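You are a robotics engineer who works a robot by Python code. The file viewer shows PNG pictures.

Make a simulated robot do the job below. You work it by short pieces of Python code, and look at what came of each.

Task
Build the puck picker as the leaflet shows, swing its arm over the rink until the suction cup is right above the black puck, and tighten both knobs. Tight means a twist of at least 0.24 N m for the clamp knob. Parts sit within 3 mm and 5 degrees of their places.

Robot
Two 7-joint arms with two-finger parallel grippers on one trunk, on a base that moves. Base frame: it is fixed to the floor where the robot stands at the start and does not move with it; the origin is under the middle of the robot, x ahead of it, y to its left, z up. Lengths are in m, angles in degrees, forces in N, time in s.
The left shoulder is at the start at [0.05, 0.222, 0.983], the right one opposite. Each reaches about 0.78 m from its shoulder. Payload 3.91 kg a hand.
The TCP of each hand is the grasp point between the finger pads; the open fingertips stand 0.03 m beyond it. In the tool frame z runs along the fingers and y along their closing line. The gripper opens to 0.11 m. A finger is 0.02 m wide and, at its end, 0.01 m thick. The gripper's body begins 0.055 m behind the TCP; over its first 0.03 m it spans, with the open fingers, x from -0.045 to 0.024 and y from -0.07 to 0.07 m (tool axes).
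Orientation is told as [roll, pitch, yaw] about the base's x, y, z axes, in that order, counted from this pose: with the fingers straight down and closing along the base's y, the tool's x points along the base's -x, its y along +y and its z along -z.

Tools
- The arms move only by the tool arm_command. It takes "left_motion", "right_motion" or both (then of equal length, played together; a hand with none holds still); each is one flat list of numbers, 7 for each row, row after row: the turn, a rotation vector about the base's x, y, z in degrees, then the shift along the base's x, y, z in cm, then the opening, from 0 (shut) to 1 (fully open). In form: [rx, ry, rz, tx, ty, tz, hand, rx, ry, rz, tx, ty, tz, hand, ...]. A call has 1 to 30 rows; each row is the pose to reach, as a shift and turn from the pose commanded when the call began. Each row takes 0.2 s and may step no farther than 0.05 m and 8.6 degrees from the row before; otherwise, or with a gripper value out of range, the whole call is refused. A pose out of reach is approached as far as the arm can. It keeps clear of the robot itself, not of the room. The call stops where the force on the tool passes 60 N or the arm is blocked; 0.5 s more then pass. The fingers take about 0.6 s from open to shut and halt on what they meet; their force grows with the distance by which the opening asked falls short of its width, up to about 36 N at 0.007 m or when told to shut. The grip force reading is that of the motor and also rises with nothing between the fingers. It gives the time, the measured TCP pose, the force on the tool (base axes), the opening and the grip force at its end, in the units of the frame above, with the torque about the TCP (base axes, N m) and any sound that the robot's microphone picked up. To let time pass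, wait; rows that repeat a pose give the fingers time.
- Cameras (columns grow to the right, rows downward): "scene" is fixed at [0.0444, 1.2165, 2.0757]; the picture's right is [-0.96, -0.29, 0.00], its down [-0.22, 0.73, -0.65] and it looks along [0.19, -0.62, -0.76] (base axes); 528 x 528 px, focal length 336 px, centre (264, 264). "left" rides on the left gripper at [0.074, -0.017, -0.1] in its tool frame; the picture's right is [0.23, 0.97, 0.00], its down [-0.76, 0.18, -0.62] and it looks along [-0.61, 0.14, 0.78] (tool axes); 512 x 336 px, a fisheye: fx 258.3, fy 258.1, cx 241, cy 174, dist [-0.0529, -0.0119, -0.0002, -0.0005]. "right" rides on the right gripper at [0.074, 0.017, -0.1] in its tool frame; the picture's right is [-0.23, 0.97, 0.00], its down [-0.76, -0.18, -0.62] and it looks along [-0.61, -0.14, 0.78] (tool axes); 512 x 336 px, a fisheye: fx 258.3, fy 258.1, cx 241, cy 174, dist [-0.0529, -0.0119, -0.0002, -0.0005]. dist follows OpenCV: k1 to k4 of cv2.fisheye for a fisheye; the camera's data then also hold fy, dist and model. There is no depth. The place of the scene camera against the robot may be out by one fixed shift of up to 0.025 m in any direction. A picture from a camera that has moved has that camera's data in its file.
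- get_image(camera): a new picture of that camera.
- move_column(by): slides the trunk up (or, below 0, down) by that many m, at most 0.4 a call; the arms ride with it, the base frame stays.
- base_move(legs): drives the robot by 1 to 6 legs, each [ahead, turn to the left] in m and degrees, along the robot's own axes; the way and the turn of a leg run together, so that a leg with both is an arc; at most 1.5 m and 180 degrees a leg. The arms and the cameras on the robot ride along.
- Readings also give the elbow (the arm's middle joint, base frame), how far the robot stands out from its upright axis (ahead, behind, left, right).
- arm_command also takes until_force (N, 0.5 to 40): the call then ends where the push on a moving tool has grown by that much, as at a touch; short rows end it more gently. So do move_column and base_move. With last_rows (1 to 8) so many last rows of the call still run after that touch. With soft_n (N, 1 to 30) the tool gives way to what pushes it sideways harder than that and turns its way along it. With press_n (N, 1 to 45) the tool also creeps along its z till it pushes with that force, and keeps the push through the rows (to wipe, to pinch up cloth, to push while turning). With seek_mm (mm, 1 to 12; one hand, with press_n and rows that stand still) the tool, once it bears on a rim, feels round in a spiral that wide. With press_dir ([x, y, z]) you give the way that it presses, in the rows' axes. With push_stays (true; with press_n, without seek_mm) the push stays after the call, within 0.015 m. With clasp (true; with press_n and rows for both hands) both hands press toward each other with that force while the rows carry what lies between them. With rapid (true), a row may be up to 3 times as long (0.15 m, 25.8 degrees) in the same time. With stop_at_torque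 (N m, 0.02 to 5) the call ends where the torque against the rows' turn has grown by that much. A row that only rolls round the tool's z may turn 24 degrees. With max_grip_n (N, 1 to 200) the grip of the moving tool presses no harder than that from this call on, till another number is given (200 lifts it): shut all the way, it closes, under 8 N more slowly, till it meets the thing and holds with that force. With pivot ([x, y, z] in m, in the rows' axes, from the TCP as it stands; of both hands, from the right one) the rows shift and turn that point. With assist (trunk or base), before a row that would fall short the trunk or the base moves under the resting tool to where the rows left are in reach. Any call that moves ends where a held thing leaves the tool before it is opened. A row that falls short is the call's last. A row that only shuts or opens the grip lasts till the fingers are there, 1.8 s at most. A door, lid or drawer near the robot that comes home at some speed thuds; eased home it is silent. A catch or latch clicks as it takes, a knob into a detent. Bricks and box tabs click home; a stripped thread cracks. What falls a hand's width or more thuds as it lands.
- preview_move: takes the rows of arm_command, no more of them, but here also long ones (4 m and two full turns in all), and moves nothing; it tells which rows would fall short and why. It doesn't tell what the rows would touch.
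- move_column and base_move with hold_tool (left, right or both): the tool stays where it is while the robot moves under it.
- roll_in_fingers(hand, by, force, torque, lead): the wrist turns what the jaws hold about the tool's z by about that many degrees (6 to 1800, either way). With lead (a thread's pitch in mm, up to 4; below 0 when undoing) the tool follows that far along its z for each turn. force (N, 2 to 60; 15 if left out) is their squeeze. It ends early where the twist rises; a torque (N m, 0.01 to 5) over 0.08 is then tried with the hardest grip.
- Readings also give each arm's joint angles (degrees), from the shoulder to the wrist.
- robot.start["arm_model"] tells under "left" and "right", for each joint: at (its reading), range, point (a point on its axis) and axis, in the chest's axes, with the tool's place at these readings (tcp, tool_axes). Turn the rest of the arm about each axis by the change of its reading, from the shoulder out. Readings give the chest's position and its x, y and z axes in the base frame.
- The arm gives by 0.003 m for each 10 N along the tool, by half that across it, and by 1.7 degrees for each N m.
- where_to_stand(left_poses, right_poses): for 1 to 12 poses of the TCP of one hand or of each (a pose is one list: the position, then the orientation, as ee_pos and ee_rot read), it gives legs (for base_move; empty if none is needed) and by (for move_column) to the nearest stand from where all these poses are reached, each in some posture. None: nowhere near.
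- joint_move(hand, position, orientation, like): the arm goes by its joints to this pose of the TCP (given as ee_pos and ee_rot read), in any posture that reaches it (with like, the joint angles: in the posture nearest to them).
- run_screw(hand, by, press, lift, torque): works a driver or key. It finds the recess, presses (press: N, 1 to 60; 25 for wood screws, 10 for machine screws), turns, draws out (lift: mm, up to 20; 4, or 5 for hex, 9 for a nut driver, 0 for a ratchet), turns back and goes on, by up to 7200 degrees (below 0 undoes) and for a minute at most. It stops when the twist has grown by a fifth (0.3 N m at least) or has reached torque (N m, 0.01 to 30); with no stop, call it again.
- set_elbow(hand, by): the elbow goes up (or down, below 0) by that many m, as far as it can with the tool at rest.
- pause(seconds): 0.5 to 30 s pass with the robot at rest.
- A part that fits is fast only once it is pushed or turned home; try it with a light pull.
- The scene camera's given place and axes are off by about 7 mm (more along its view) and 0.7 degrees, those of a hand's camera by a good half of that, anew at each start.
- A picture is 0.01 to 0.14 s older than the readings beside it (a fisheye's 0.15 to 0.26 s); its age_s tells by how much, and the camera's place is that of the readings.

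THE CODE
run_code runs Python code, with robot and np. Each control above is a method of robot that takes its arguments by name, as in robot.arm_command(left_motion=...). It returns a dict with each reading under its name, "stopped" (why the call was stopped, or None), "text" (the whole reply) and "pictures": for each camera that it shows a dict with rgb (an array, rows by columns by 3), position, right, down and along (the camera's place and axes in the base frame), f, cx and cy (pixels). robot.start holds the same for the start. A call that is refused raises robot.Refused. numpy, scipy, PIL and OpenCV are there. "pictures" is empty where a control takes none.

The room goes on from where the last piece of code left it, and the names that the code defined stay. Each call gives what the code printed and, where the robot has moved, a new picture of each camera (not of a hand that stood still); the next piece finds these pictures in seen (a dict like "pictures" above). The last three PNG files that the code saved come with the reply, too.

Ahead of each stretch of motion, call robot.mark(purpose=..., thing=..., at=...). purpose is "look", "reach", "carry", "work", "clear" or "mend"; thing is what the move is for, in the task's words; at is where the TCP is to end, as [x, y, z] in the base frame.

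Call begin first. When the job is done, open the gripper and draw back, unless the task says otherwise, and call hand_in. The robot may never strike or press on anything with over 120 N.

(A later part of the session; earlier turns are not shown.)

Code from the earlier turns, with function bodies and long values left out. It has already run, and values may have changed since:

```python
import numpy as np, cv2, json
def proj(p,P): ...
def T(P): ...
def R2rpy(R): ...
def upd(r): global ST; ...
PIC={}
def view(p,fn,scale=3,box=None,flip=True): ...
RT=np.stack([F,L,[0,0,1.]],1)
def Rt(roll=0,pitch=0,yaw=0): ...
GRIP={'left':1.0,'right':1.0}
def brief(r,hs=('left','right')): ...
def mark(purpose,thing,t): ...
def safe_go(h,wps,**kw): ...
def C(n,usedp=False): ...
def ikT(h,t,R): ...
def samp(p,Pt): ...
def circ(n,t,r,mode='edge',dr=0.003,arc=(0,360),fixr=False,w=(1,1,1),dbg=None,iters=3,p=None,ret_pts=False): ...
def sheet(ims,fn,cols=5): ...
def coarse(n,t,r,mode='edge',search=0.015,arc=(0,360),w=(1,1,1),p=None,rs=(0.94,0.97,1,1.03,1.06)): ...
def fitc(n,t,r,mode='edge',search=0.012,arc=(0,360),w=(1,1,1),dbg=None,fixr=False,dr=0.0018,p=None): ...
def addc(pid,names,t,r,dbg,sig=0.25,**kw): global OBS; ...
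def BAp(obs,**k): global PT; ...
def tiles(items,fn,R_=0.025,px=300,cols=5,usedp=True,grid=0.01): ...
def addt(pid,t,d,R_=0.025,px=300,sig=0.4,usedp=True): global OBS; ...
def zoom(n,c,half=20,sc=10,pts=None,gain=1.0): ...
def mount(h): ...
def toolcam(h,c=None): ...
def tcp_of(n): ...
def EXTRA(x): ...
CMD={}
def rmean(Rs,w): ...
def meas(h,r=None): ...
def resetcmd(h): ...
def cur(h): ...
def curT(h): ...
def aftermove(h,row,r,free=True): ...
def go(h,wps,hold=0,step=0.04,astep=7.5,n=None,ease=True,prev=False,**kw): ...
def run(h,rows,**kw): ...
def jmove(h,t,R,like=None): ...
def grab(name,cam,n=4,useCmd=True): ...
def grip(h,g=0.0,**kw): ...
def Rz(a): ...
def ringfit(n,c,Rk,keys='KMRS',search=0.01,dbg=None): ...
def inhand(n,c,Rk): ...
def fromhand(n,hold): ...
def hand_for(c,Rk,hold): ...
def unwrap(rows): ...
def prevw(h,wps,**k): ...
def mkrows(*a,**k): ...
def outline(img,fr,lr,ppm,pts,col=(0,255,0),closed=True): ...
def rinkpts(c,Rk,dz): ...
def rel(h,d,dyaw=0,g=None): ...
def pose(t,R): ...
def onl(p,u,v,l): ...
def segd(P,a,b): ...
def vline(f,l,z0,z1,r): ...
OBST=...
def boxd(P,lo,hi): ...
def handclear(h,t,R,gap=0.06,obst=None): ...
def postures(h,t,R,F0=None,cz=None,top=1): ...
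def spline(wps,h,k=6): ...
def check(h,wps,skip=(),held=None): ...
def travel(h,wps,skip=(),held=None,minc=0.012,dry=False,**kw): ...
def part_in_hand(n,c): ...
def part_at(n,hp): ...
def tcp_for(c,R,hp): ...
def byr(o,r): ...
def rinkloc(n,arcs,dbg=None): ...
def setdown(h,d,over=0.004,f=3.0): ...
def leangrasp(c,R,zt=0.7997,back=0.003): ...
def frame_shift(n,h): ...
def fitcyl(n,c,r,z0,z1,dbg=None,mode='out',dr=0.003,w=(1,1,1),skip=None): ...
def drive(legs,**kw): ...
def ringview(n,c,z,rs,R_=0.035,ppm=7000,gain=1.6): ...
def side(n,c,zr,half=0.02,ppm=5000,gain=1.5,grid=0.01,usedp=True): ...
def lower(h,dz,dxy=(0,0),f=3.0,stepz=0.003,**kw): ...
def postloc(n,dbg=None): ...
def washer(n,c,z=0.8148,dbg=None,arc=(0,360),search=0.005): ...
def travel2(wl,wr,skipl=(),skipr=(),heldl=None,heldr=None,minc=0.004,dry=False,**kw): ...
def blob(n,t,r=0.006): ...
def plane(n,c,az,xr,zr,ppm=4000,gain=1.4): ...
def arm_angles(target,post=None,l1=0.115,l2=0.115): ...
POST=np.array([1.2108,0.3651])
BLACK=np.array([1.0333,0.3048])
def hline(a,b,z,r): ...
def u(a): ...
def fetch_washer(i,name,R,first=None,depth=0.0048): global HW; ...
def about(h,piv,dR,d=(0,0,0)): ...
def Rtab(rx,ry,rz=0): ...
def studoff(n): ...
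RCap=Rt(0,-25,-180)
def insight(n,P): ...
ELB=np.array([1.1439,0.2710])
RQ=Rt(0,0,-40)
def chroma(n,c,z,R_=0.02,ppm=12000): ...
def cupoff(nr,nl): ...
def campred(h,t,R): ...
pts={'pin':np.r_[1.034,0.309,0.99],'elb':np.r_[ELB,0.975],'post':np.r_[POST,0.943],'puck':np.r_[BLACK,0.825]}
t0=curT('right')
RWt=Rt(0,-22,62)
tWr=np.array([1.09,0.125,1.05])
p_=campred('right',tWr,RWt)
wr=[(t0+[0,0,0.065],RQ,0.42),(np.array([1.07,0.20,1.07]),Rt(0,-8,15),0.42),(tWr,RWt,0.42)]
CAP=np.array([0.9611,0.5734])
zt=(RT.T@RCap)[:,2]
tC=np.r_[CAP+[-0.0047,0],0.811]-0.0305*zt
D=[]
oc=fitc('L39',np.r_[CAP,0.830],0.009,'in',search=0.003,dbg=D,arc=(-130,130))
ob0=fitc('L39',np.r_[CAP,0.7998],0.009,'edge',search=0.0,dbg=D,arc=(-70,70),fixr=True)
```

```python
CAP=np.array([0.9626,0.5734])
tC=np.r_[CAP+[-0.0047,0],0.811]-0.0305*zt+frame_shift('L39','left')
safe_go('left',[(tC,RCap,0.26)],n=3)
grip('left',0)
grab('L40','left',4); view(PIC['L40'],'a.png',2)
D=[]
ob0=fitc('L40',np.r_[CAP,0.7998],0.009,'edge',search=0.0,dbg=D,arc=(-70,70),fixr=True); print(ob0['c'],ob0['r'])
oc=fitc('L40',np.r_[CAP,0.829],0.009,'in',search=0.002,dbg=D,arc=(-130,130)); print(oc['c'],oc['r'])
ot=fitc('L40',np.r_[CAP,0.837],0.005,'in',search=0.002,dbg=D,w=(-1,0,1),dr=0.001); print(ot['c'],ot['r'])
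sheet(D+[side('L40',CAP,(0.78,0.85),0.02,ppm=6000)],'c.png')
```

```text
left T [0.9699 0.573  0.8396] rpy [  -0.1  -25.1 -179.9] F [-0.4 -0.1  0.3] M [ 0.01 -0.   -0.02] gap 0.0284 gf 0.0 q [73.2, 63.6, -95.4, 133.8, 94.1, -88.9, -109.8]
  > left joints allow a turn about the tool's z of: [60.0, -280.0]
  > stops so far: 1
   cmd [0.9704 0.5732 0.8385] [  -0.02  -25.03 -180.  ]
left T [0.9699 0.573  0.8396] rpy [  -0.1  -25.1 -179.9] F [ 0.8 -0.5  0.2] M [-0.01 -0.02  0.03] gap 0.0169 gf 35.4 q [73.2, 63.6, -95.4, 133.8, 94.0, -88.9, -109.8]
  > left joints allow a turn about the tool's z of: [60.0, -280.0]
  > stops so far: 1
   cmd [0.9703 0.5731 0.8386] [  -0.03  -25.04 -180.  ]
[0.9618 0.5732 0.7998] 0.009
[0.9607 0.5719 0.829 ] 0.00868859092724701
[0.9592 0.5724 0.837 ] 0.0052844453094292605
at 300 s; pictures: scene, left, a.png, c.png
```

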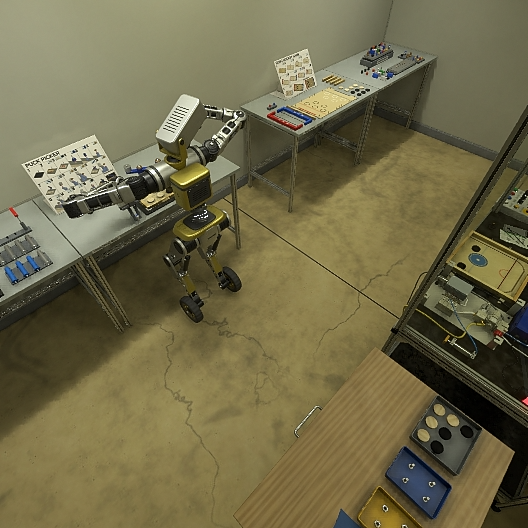

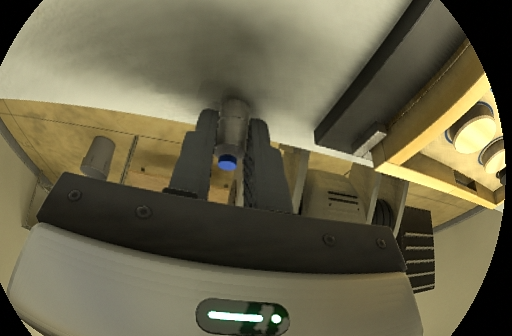

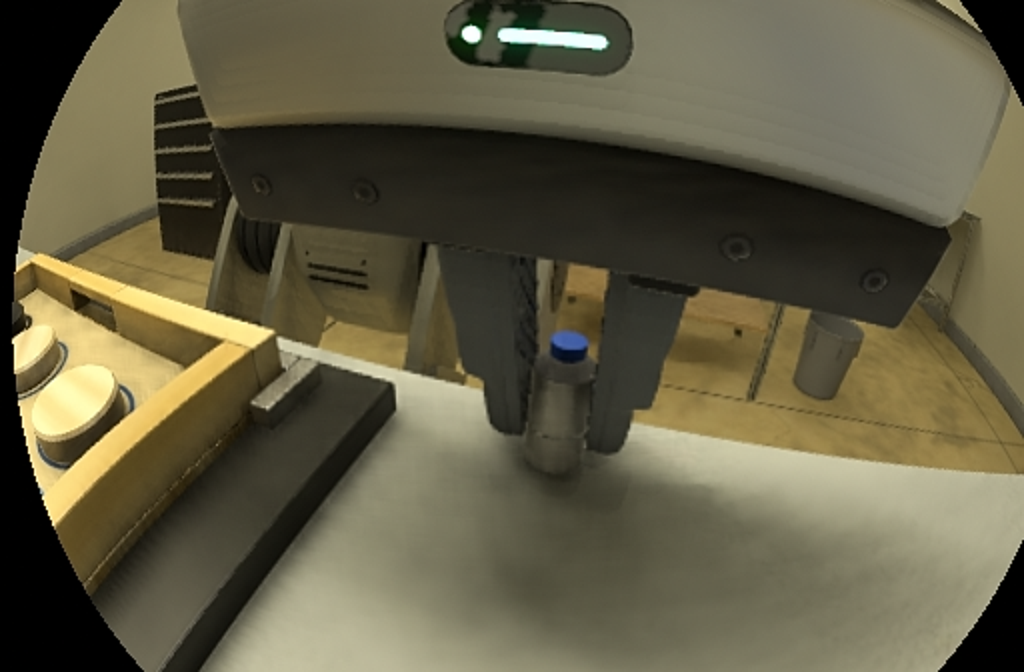

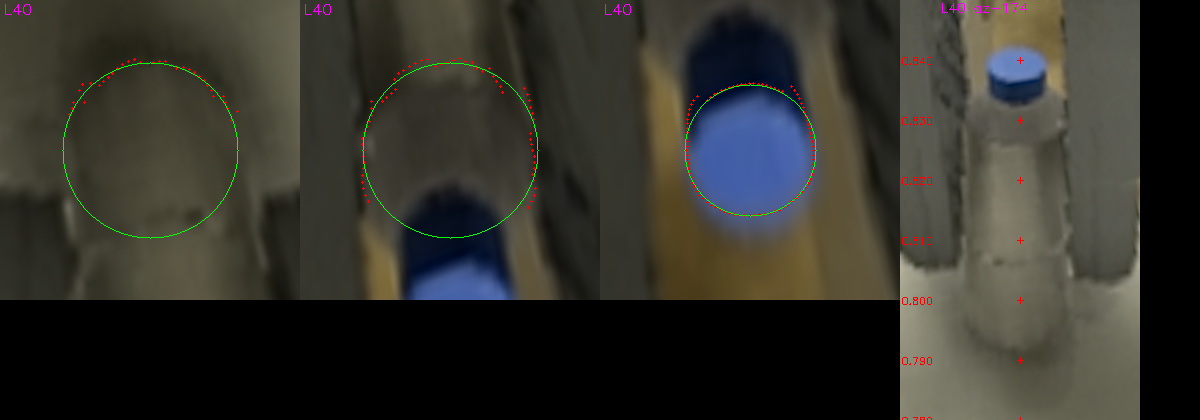

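```python
HC=part_in_hand('L40',np.r_[0.9619,0.5730,0.7998]); print(HC)
PIN=np.array([1.0335,0.309]); t0=curT('left')
tHc=tcp_for(np.r_[PIN,1.000],RCap,HC); print(tHc)
mark('carry','cap',tHc-[0,0,0.021])
wl=[(t0+[0.015,0,0.09],RCap,0),(np.array([1.03,0.46,1.05]),RCap,0),(tHc+[0,0.03,0.015],RCap,0),(tHc,RCap,0)]
travel('left',wl,held=(0.018,0.04),minc=0.001,hold=2)
grab('L41','left',8); grab('R79','right',8); view(PIC['L41'],'a.png',2)
cc=part_at('L41',HC); print(cc)
D=[]; oq=fitc('L41',np.r_[PIN,0.979],0.0139,'edge',search=0.004,dbg=D); print(oq['c'],oq['r'])
sheet(D,'c.png')
sheet([side('L41',cc,(0.95,1.04),0.025,ppm=7000),side('R79',cc,(0.95,1.04),0.025,ppm=7000)],'b.png')
```

```text
[ 0.0091 -0.0002  0.0386]
[1.0416 0.3088 1.0389]
clearance {'farm': ('held', 0.029, [1.04, 0.31, 1.04]), 'quill2': ('held', 0.004, [1.04, 0.31, 1.04])}
left T [1.0419 0.3087 1.0394] rpy [ -0.1 -25.1 180. ] F [0.3 0.1 0.1] M [ 0.03 -0.02 -0.04] gap 0.0168 gf 35.8 q [101.2, 6.6, -83.1, 93.1, 127.0, -97.6, -88.4]
  > left joints allow a turn about the tool's z of: [90.0, -290.0]
  > stops so far: 1
   cmd [1.0417 0.3088 1.0388] [  -0.03  -25.02 -180.  ]
[1.0338 0.309  0.9996]
[1.0339 0.3091 0.979 ] 0.013634393318663056
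at 303 s; pictures: scene, left, a.png, c.png, b.png
```

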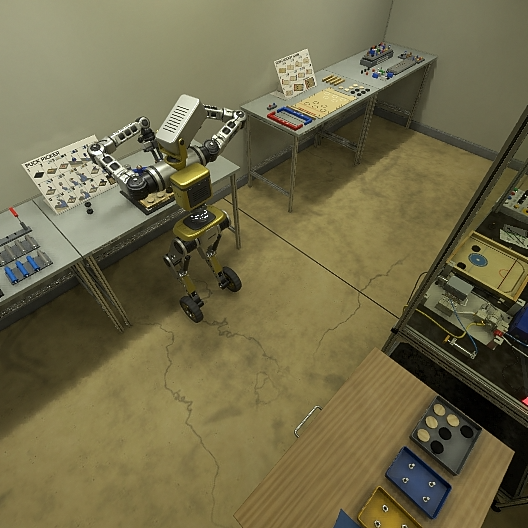

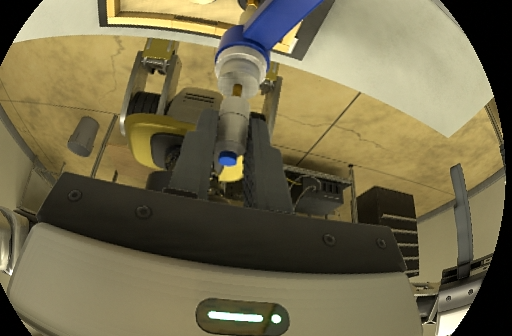

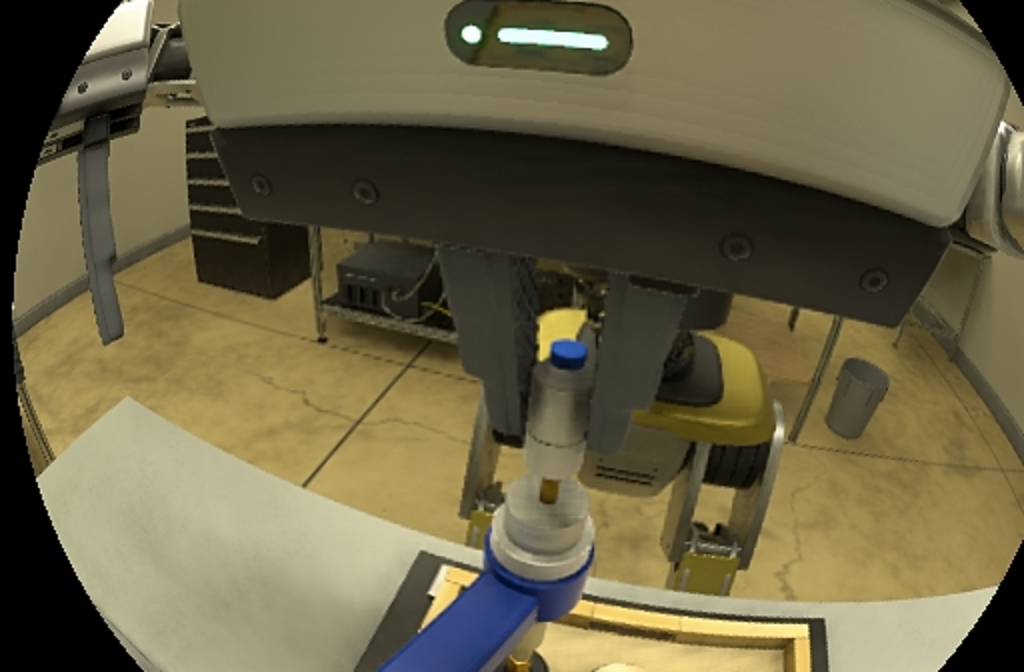

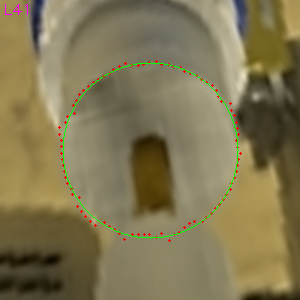

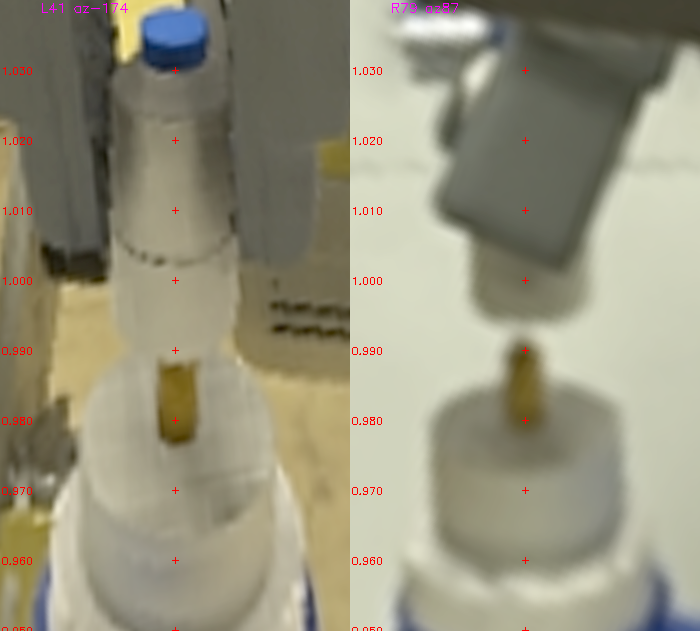

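```python
go('left',[rel('left',(-0.0011,0.0003,-0.002))],n=1,hold=1)
r=lower('left',0.0195,f=3.0,stepz=0.0025)
grab('L42','left',8); grab('R80','right',8)
cc=part_at('L42',HC); print(cc)
sheet([side('L42',cc,(0.95,1.04),0.025,ppm=7000),side('R80',cc,(0.95,1.04),0.025,ppm=7000),side('R80',cc,(0.80,1.01),0.04,ppm=3000)],'b.png')
```

```text
left T [1.0409 0.31   1.0373] rpy [  -0.1  -25.1 -179.9] F [ 0.2 -0.7 -0.6] M [-0.01 -0.03 -0.02] gap 0.0168 gf 35.7 q [101.1, 6.9, -83.2, 93.7, 126.9, -97.3, -88.2]
  > left joints allow a turn about the tool's z of: [90.0, -290.0]
  > stops so far: 1
   cmd [1.0406 0.3093 1.0368] [  -0.05  -25.03 -179.98]
STOPPED: stopped in row 8 (left hand): the force on the tool changed by as much as was asked; the commanded pose now lies on the row's line, as far along as the tool got
left T [1.0406 0.3096 1.0211] rpy [ -0.1 -25.1 179.9] F [ 0.2 -0.6  2.2] M [-0.03 -0.01  0.03] gap 0.0168 gf 36.2 q [99.2, 7.0, -84.2, 94.8, 124.8, -96.0, -88.3]
  > left joints allow a turn about the tool's z of: [90.0, -290.0]
  > heard: snap
  > stops so far: 1
  > stopped in row 8 (left hand): the force on the tool changed by as much as was asked; the commanded pose now lies on the row's line, as far along as the tool got
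   cmd [1.0406 0.3096 1.0209] [ -0.12 -25.03 179.96]
[1.0325 0.3098 0.982 ]
at 306 s; pictures: scene, left, b.png
```

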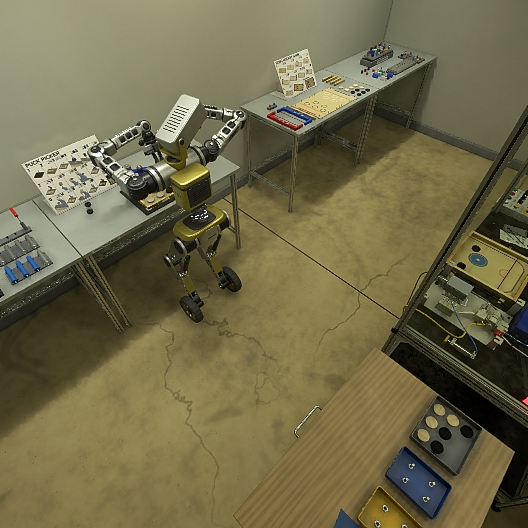

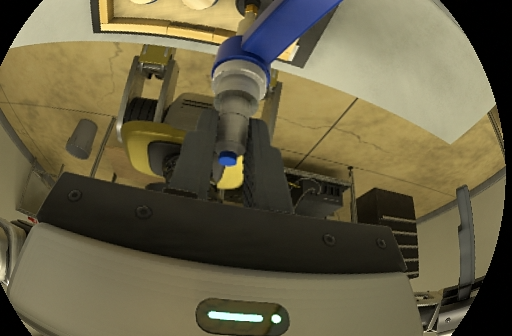

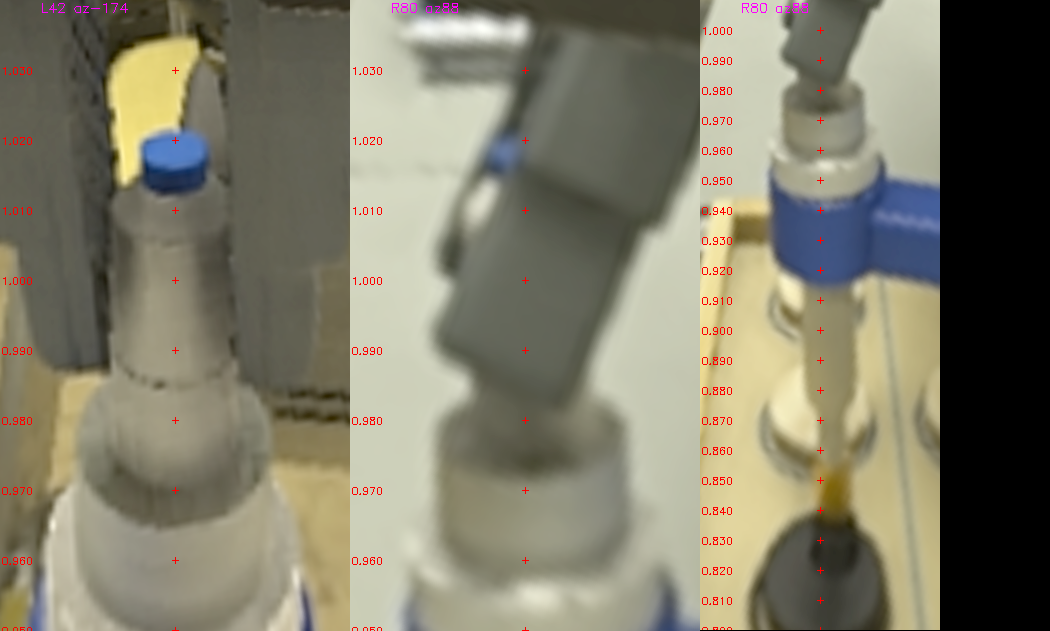

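```python
t0=curT('left'); RK=Rt(0,0,-45); K1=np.array([1.213,0.727]); K2=np.array([1.278,0.705])
OBST['quill2']=np.r_[vline(1.033,0.3095,0.83,0.975,0.014),vline(1.033,0.3095,0.98,1.01,0.009)]
mark('clear','cap',t0-0.05*zt)
go('left',[(t0+[0,0,0.0013],None,0)],n=1)
grip('left',0.32)
go('left',[(t0-0.05*zt,None,0.36)],n=3)
grab('R81','right',6)
tK=np.r_[K1,0.833]
mark('reach','knob',tK)
wl=[(np.array([1.10,0.45,1.075]),Rt(0,-12,-140),0.42),(np.array([1.19,0.68,0.98]),Rt(0,0,-62),0.44),(tK+[0,0,0.075],RK,0.44),(tK+[0,0,0.03],RK,0.44)]
travel('left',wl,hold=2)
grab('L43','left',4); view(PIC['L43'],'a.png',2)
D=[]
for K_ in(K1,K2):
    ok_=fitc('L43',np.r_[K_,0.817],0.004,'out',search=0.004,dbg=D,dr=0.001); print(ok_['c'],ok_['r'])
sheet(D+[side('L43',K1,(0.775,0.85),0.025,ppm=6000,gain=2.2),side('L43',K2,(0.775,0.85),0.025,ppm=6000,gain=2.2)],'c.png')
sheet([side('R81',(1.033,0.3095),(0.95,1.04),0.025,ppm=7000),side('R81',(1.033,0.3095),(0.80,1.03),0.04,ppm=2700)],'b.png')
```

```text
left T [1.0402 0.3098 1.0214] rpy [ -0.1 -25.1 180. ] F [ 0.4 -1.4  0.9] M [-0.01 -0.02  0.03] gap 0.0168 gf 36.4 q [99.3, 7.0, -84.1, 94.7, 124.9, -96.1, -88.3]
  > left joints allow a turn about the tool's z of: [90.0, -290.0]
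  > stops so far: 1
   cmd [1.0407 0.3095 1.0219] [ -0.07 -25.03 180.  ]
left T [1.0396 0.3093 1.0211] rpy [ -0.1 -25.1 180. ] F [-0.5 -0.4 -0.1] M [ 0.04 -0.03 -0.01] gap 0.0346 gf 0.0 q [99.3, 6.8, -84.1, 94.7, 124.9, -96.1, -88.2]
  > left joints allow a turn about the tool's z of: [90.0, -290.0]
  > stops so far: 1
   cmd [1.0405 0.3095 1.0217] [ -0.08 -25.04 179.99]
left T [1.061  0.3094 1.0666] rpy [ -0.1 -25.1 179.9] F [0.3 1.1 0.4] M [-0.03 -0.03  0.01] gap 0.0398 gf 0.1 q [102.6, 5.5, -80.3, 86.8, 127.7, -103.0, -90.8]
  > left joints allow a turn about the tool's z of: [90.0, -290.0]
  > stops so far: 1
   cmd [1.0618 0.3094 1.066 ] [ -0.08 -25.03 179.99]
clearance {'quill2': ('fing', 0.028, [1.06, 0.32, 1.07])}
left T [1.2136 0.7275 0.8645] rpy [ -0.3   0.  -44.8] F [ 0.9 -0.4  0. ] M [ 0.   -0.02  0.01] gap 0.0476 gf 0.1 q [94.2, 63.6, -106.4, 90.5, 91.9, -77.4, -18.2]
  > left joints allow a turn about the tool's z of: [150.0, -190.0]
  > stops so far: 1
   cmd [1.213  0.727  0.8631] [ -0.04  -0.   -44.97]
[1.2159 0.7258 0.817 ] 0.005318289112674402
[1.2817 0.7031 0.817 ] 0.0053855960398706375
at 313 s; pictures: scene, left, a.png, c.png, b.png
```

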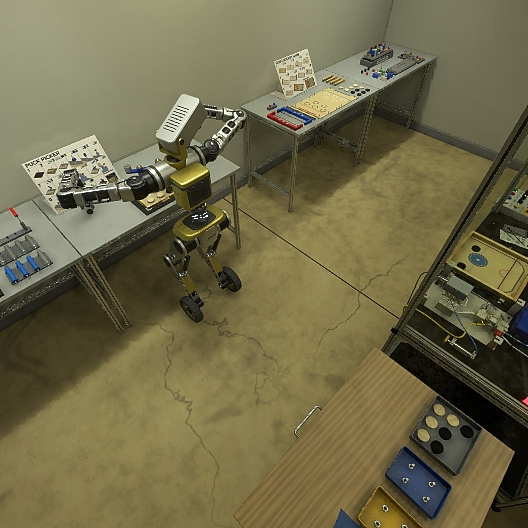

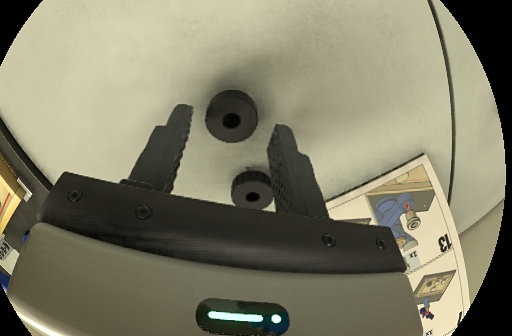

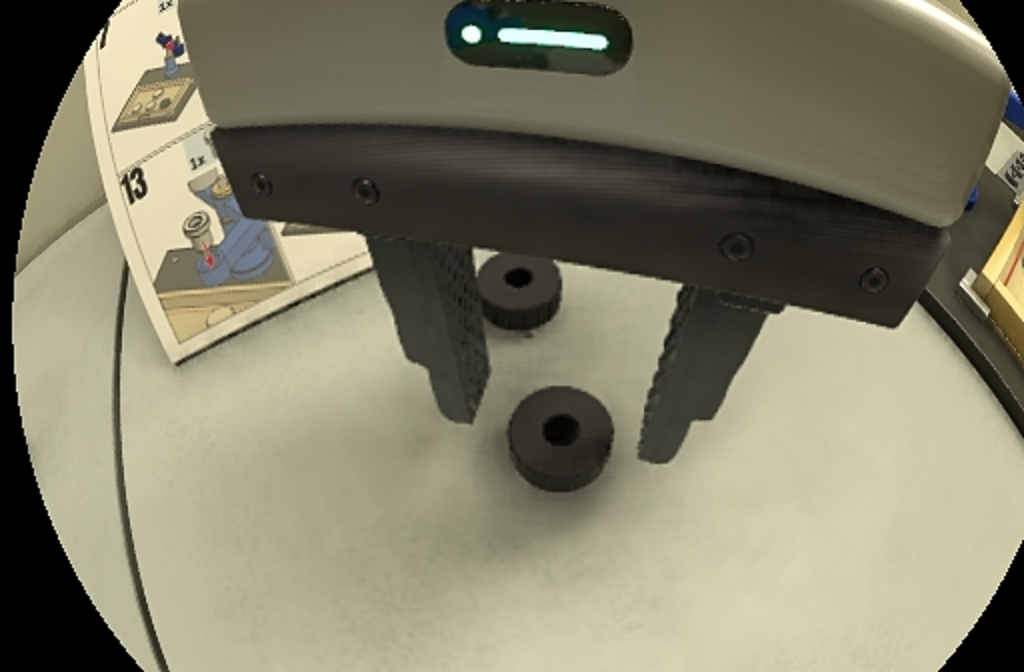

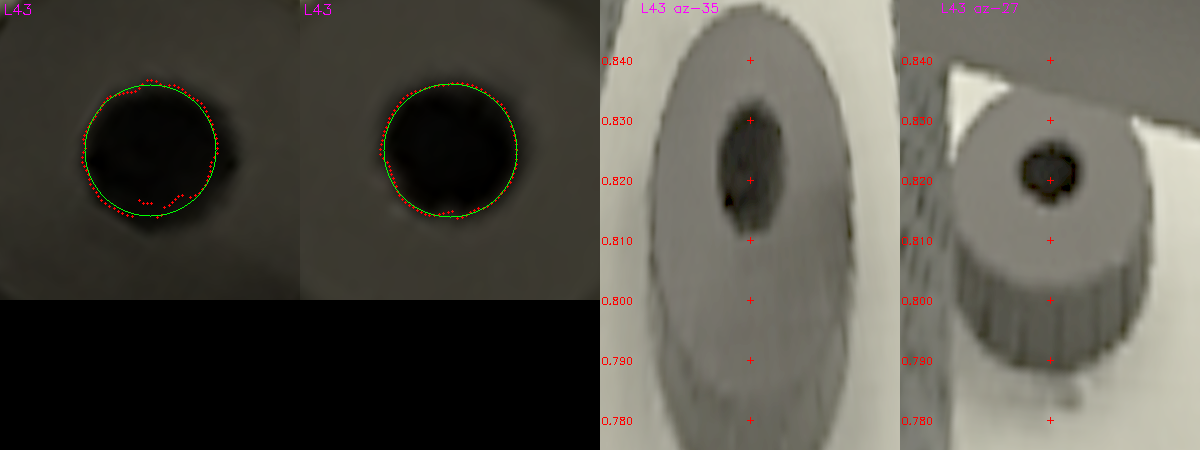

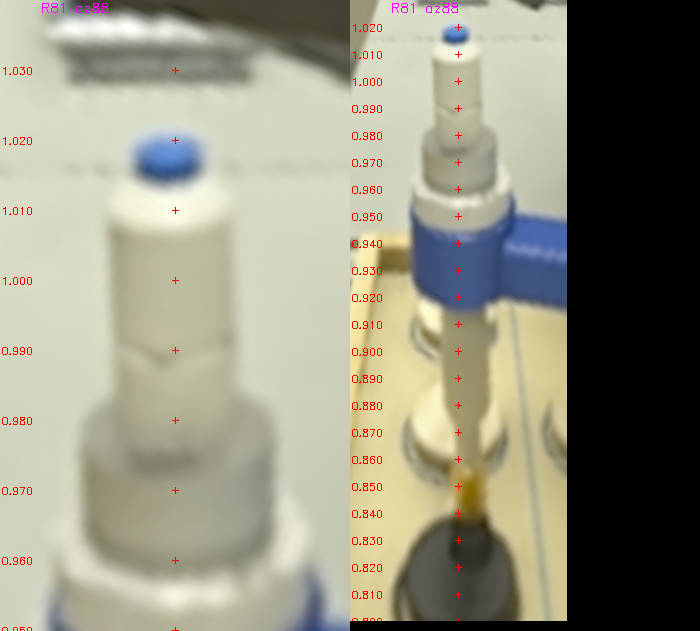

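```python
for K_ in(K1,K2):
    res=[];D=[]
    for n in('L23','L24','L43','L22','L21','L17'):
        try:
            uv=np.ravel(proj(C(n),RT@np.r_[K_,0.821]))
            if not(20<uv[0]<490 and 10<uv[1]<235): continue
            o=fitc(n,np.r_[K_,0.821],0.005,'out',search=0.004,dbg=D,dr=0.001); res.append(o); print(n,o['c'],o['r'].round(5),o['cam'],o['res'].round(5))
        except Exception as e: print(n,e)
    if K_ is K1: sheet(D,'c.png',6); res1=res
    else: res2=res
def trio(res):
    A_=np.zeros((3,3));b_=np.zeros(3)
    for o in res:
        v=o['c']-o['cam'];v/=np.linalg.norm(v);P_=np.eye(3)-np.outer(v,v);A_+=P_;b_+=P_@o['cam']
    return np.linalg.solve(A_,b_)
print(trio([o for o in res1 if o['n'] in('L23','L24','L43')]))
sheet([side(n,K1,(0.775,0.85),0.025,ppm=6000,gain=2.2) for n in('L23','L24','L43')],'b.png')
```

```text
L23 [1.2116 0.7264 0.821 ] 0.00527 [1.0589 0.6501 1.0488] 0.00011
L24 [1.209  0.7241 0.821 ] 0.00494 [1.0605 0.6497 0.9384] 0.00013
L43 [1.2138 0.7263 0.821 ] 0.00584 [1.1536 0.77   0.9684] 0.00013
L22 [1.2114 0.7265 0.821 ] 0.00526 [1.0591 0.6502 1.0488] 0.00011
L17 [1.2119 0.7298 0.821 ] 0.00522 [1.0726 0.8132 1.0267] 0.00016
L23 [1.2801 0.7099 0.821 ] 0.00428 [1.0589 0.6501 1.0488] 0.00034
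L43 [1.2784 0.7047 0.821 ] 0.00535 [1.1536 0.77   0.9684] 0.00011
L22 [1.2799 0.7097 0.821 ] 0.00425 [1.0591 0.6502 1.0488] 0.00026
L17 [1.2744 0.7088 0.821 ] 0.00418 [1.0726 0.8132 1.0267] 0.00029
[1.2138 0.7264 0.8181]
at 313 s; pictures: c.png, b.png
```

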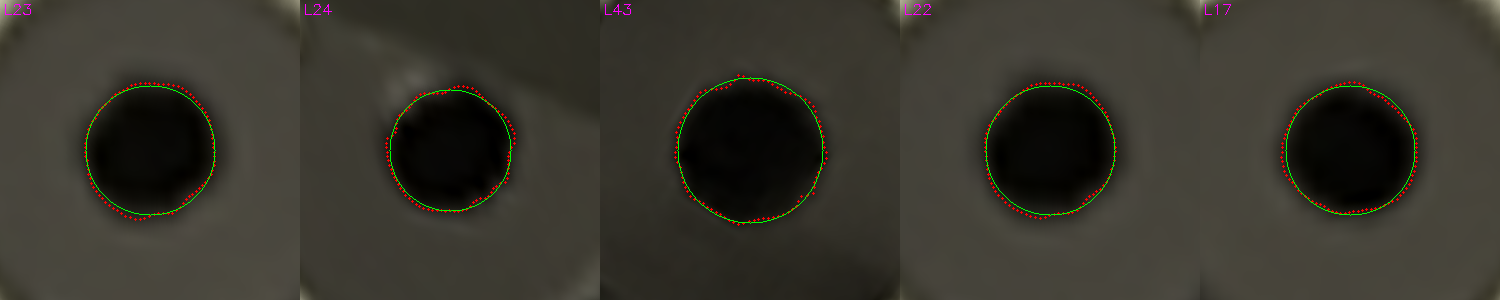

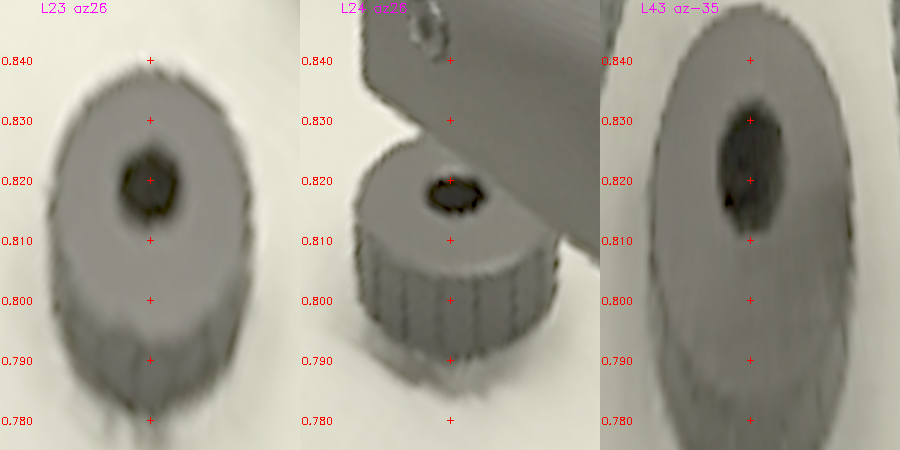

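```python
tg=np.r_[1.2150,0.7260,0.8352]+frame_shift('L43','left')
go('left',[(tg,RK,0.42)],n=3)
grip('left',0)
robot.pause(seconds=0.5) if False else None
grab('L44','left',6); view(PIC['L44'],'a.png',2)
D=[]
o=fitc('L44',np.r_[1.215,0.726,0.818],0.0053,'out',search=0.002,dbg=D,dr=0.001); print(o['c'],o['r'])
o2=fitc('L44',o['c'],0.017,'out',search=0,dbg=D,arc=(-85,15)); print(o2['c'],o2['r'])
HK=part_in_hand('L44',o['c']); print(HK)
D.append(ringview('L44',o['c'],0.818,[0.0053,0.017],R_=0.025,ppm=6000,gain=2.2))
sheet(D,'c.png')
```

```text
left T [1.2138 0.7263 0.835 ] rpy [  0.1   0.1 -44.9] F [ 0.1  0.  -1.1] M [ 0.01  0.   -0.02] gap 0.0456 gf 0.1 q [90.5, 62.3, -106.9, 89.1, 90.4, -73.5, -17.9]
  > left joints allow a turn about the tool's z of: [150.0, -190.0]
  > stops so far: 1
   cmd [1.2148 0.7259 0.8348] [  0.01   0.02 -44.98]
left T [1.2137 0.7262 0.8349] rpy [  0.1   0.1 -44.9] F [0.  0.  0.7] M [-0.    0.02 -0.01] gap 0.0329 gf 35.8 q [90.4, 62.3, -106.9, 89.1, 90.4, -73.5, -17.9]
  > left joints allow a turn about the tool's z of: [150.0, -190.0]
  > stops so far: 1
   cmd [1.2148 0.7259 0.8347] [  0.01   0.03 -44.96]
[1.2139 0.7269 0.818 ] 0.0059893858414940574
[1.2139 0.727  0.818 ] 0.016721730290980525
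[0.0011 0.     0.0164]
at 316 s; pictures: scene, left, a.png, c.png
```

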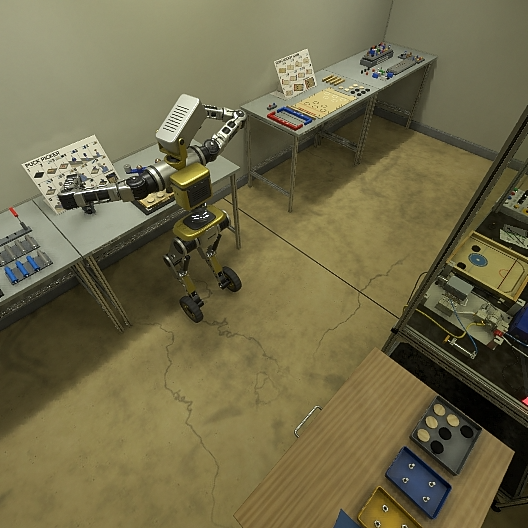

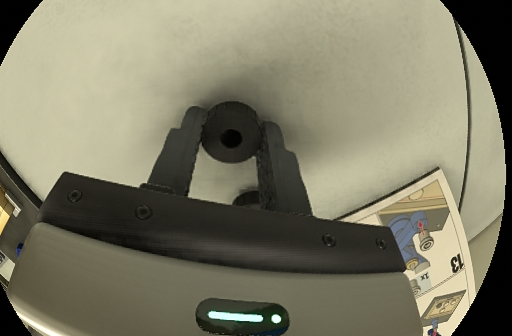

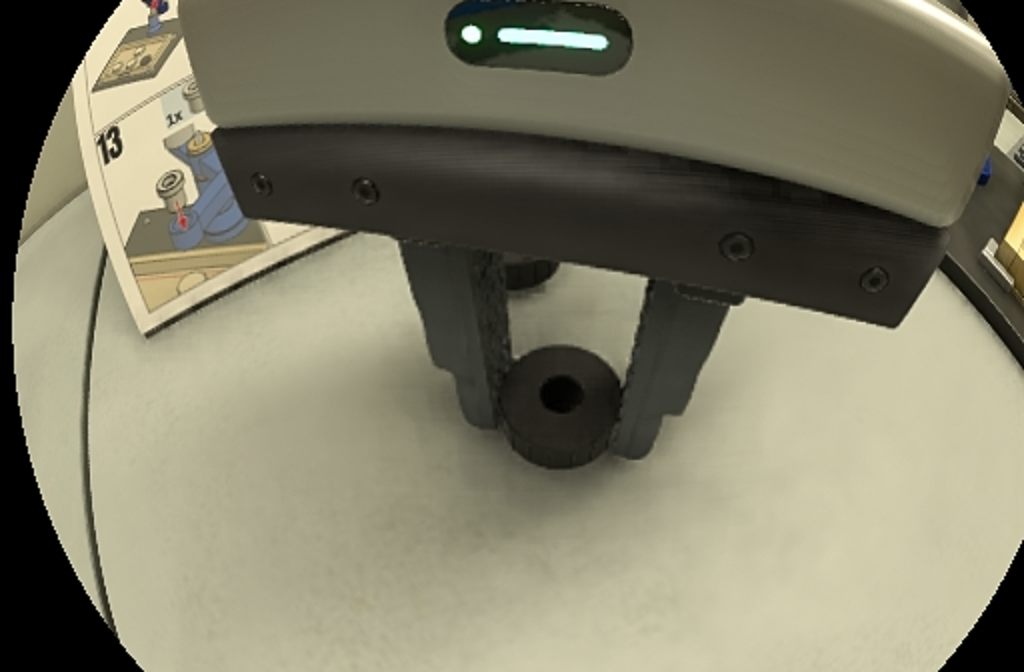

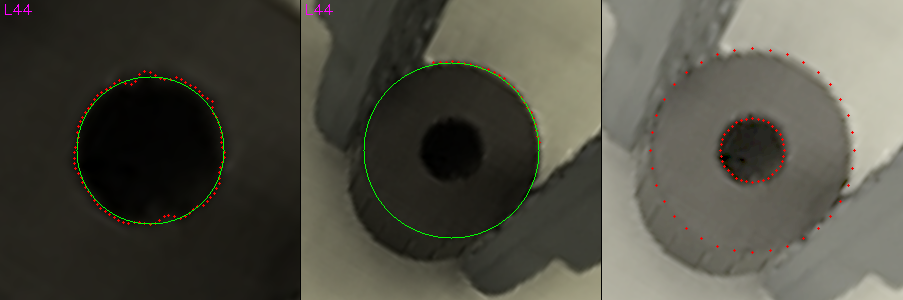

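```python
t0=curT('left'); tHk=tcp_for(np.r_[POST,0.9435+0.0185+0.014],RK,HK); print(tHk)
mark('carry','knob',tHk-[0,0,0.018])
wl=[(t0+[0,-0.005,0.08],RK,0),(np.array([1.20,0.56,1.01]),RK,0),(tHk+[0,0.035,0.02],RK,0),(tHk,RK,0)]
travel('left',wl,held=(0.017,0.036),minc=0.004,hold=2)
grab('L45','left',6); grab('R82','right',6); view(PIC['L45'],'a.png',2)
kc=part_at('L45',HK); print(kc)
D=[]
o=fitc('L45',kc,0.0058,'edge',search=0.002,dbg=D,dr=0.001); print(o['c'],o['r'])
o2=washer('L45',POST,0.9315,D,arc=(50,240),search=0.003)
sheet(D,'c.png')
sheet([ringview('L45',POST,0.9315,[0.0158,0.0045],R_=0.03,ppm=8000,gain=1.6),side('L45',kc,(0.89,0.99),0.03,ppm=4800),side('R82',kc,(0.90,1.0),0.03,ppm=4800)],'b.png')
```

```text
[1.2116 0.3643 0.9924]
clearance {'post': ('held', 0.007, [1.21, 0.36, 0.99]), 'uarm': ('held', 0.035, [1.21, 0.36, 0.99]), 'cwt': ('fing', 0.029, [1.21, 0.37, 1.0])}
left T [1.2106 0.3633 0.9922] rpy [  0.1   0.1 -44.9] F [-0.3  0.1  0.1] M [-0.01  0.02  0.01] gap 0.0329 gf 35.9 q [104.6, 12.7, -96.5, 82.0, 104.5, -89.0, 23.8]
  > left joints allow a turn about the tool's z of: [190.0, -170.0]
  > stops so far: 1
   cmd [1.2116 0.3641 0.9923] [  0.01   0.01 -44.99]
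[1.2107 0.3643 0.9756]
[1.2108 0.3644 0.9756] 0.0060699484956391785
  washer [1.2085 0.3647 0.9315] 0.01553
at 319 s; pictures: scene, left, a.png, c.png, b.png
```

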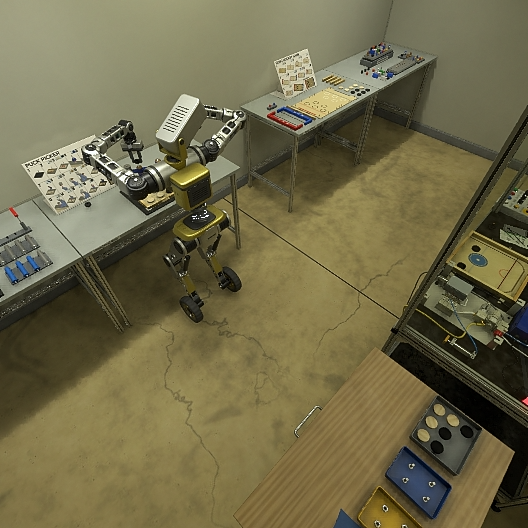

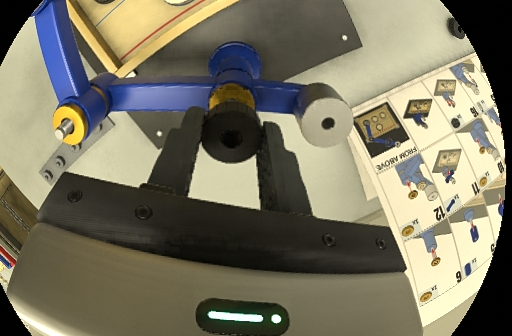

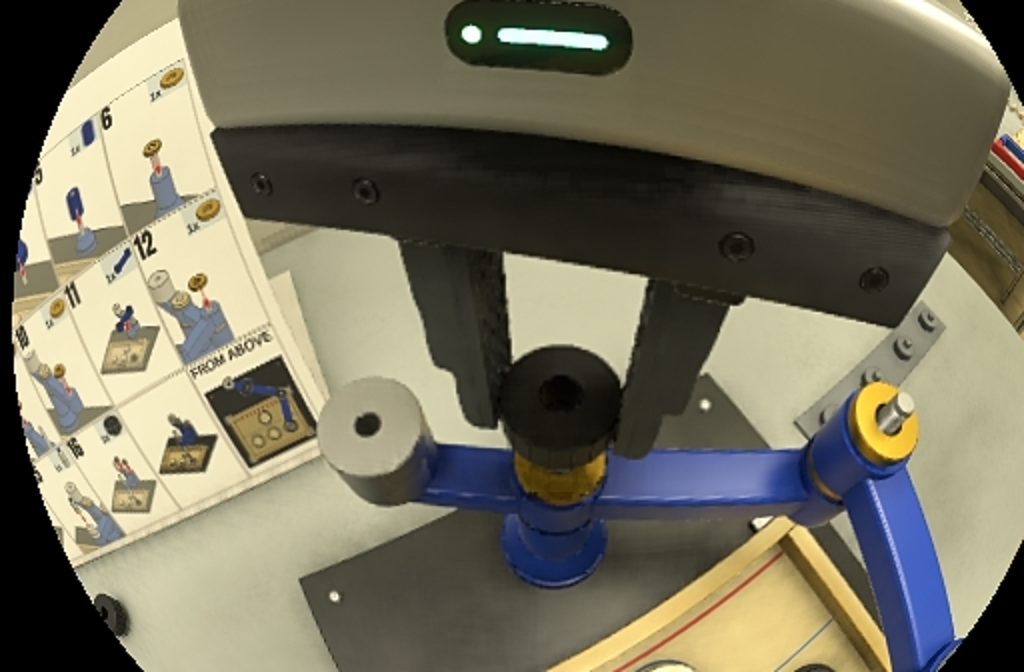

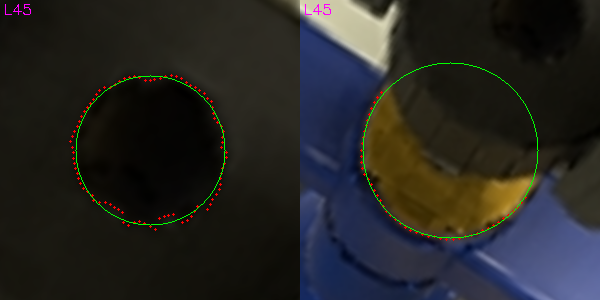

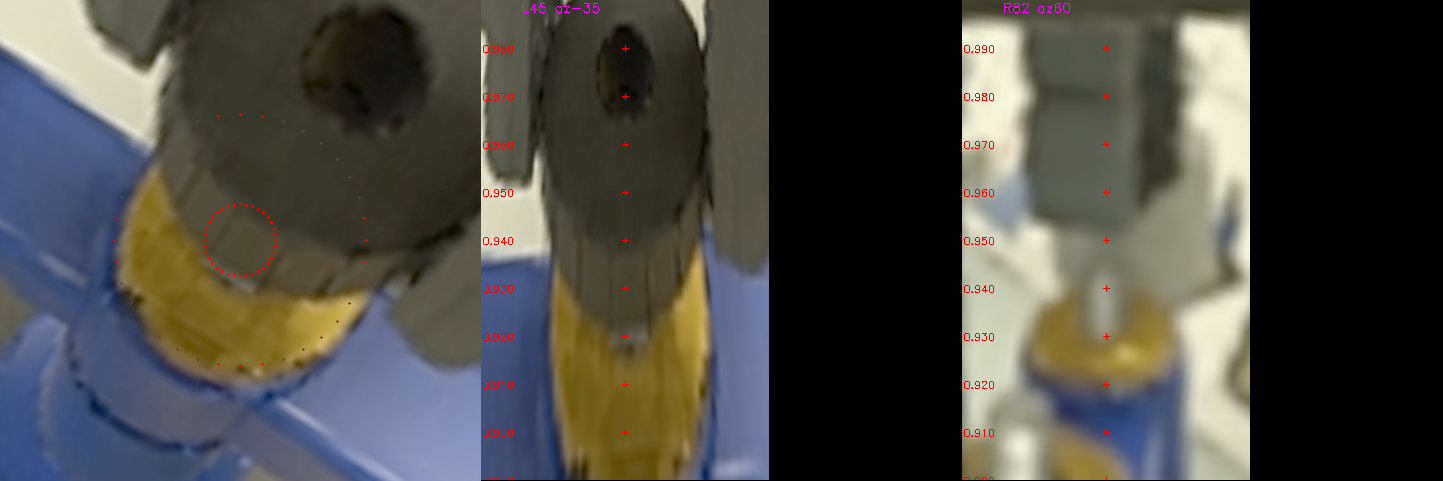

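```python
go('left',[rel('left',(-0.0005,-0.0009,-0.009))],n=2)
r=lower('left',0.020,f=4.0,stepz=0.0025)
grab('L46','left',6); grab('R83','right',6)
kc=part_at('L46',HK); print(kc)
sheet([ringview('L46',kc,kc[2],[],R_=0.03,ppm=8000,gain=2.0),side('L46',kc,(0.89,0.99),0.03,ppm=4800),side('R83',kc,(0.90,1.0),0.03,ppm=4800)],'b.png')
```

```text
left T [1.2108 0.3624 0.9827] rpy [  0.1   0.1 -45. ] F [-0.1  0.8 -0.2] M [ 0.   -0.05 -0.02] gap 0.0329 gf 36.1 q [103.7, 12.7, -96.8, 82.4, 103.8, -88.3, 24.0]
  > left joints allow a turn about the tool's z of: [190.0, -170.0]
  > stops so far: 1
   cmd [1.2111 0.3631 0.9831] [  0.02   0.03 -44.98]
STOPPED: stopped in row 6 (left hand): the force on the tool changed by as much as was asked; the commanded pose now lies on the row's line, as far along as the tool got
left T [1.2111 0.3634 0.975 ] rpy [  0.1   0.1 -44.9] F [ 0.1 -0.7  0.6] M [ 0.03  0.03 -0.02] gap 0.0329 gf 36.1 q [103.7, 12.7, -98.2, 82.7, 103.9, -86.8, 24.0]
  > left joints allow a turn about the tool's z of: [190.0, -150.0]
  > stops so far: 1
  > stopped in row 6 (left hand): the force on the tool changed by as much as was asked; the commanded pose now lies on the row's line, as far along as the tool got
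   cmd [1.2117 0.3638 0.9741] [  0.06   0.13 -44.89]
[1.2108 0.3645 0.9577]
at 321 s; pictures: scene, left, b.png
```

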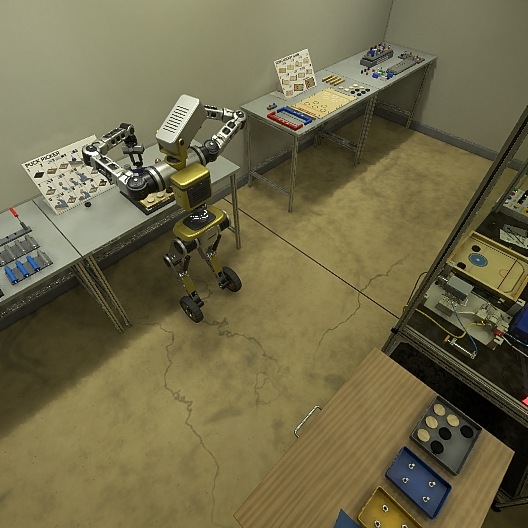

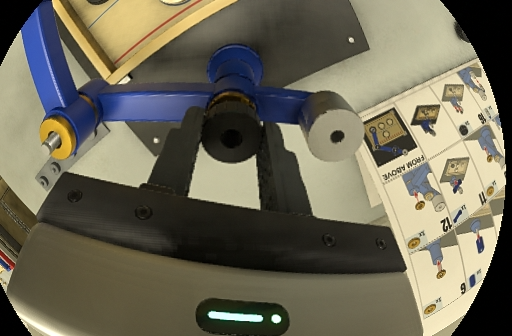

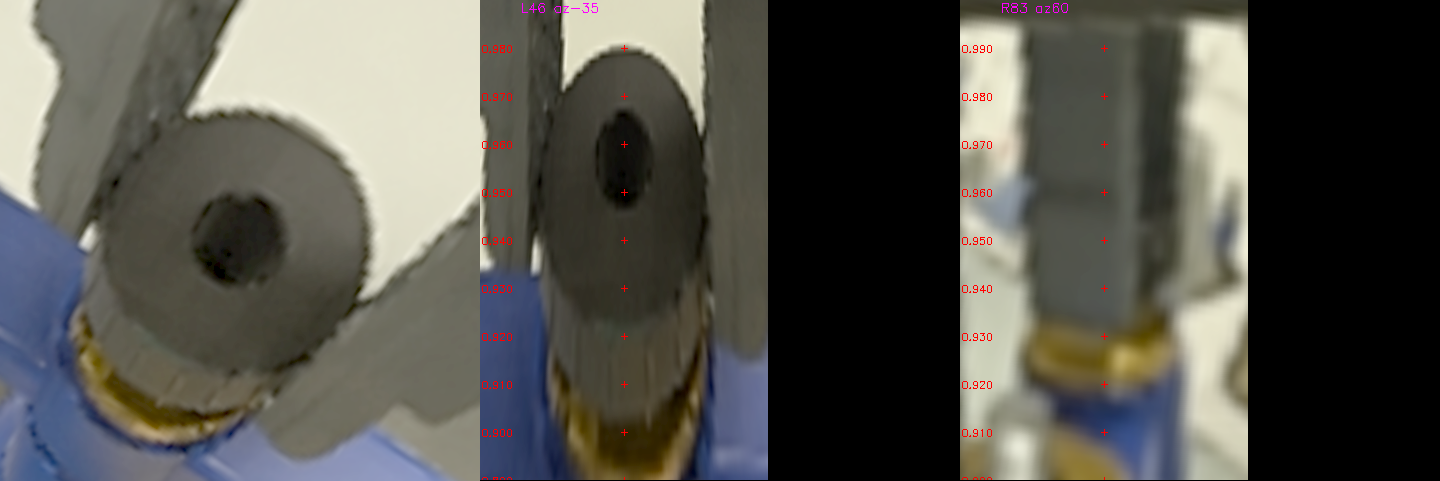

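```python
def roll(h,by,**kw):
    r=upd(robot.roll_in_fingers(hand=h,by=by,**kw)); brief(r,(h,)); resetcmd(h); GRIP[h]=r[h+'_finger_gap']/0.11; print('   cmd',curT(h),R2rpy(RT.T@CMD[h][1]).round(1)); return r
def knobz(n,c,dbg=None):
    o=fitc(n,c,0.006,'edge',search=0.003,dbg=dbg,dr=0.001)
    cam=o['cam']; v=o['c']-cam; s=((np.array(c[:2])-cam[:2])@v[:2])/(v[:2]@v[:2]); print(n,'hole',o['c'],o['r'].round(5),'z on axis',(cam[2]+s*v[2]).round(4)); return cam[2]+s*v[2]
mark('work','knob',curT('left')-[0,0,0.0025])
r=roll('left',720,force=15,lead=1.25)
grab('L47','left',6); grab('R84','right',6); view(PIC['L47'],'a.png',2)
knobz('L46',np.r_[1.2108,0.3645,0.9577]); knobz('L47',np.r_[1.2108,0.3645,0.955])
sheet([side('L47',kc,(0.89,0.99),0.03,ppm=4800),side('R84',kc,(0.90,1.0),0.03,ppm=4800)],'b.png')
```

```text
left T [1.2119 0.3659 0.9722] rpy [ -0.4   0.5 -45.1] F [ 0.5 -0.5  0.9] M [-0.    0.01  0.01] gap 0.0512 gf 0.0 q [75.3, 7.4, -59.3, 82.8, 70.7, -115.7, 22.3]
  > stops so far: 1
  > fingers rolled: 720.0
  > strokes: 6
   cmd [1.2115 0.3655 0.9709] [ -0.5   0.4 -45.1]
L46 hole [1.2109 0.3646 0.9577] 0.00608 z on axis 0.9578
L47 hole [1.2112 0.3656 0.955 ] 0.0055 z on axis 0.9545
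at 367 s; pictures: scene, left, a.png, b.png
```

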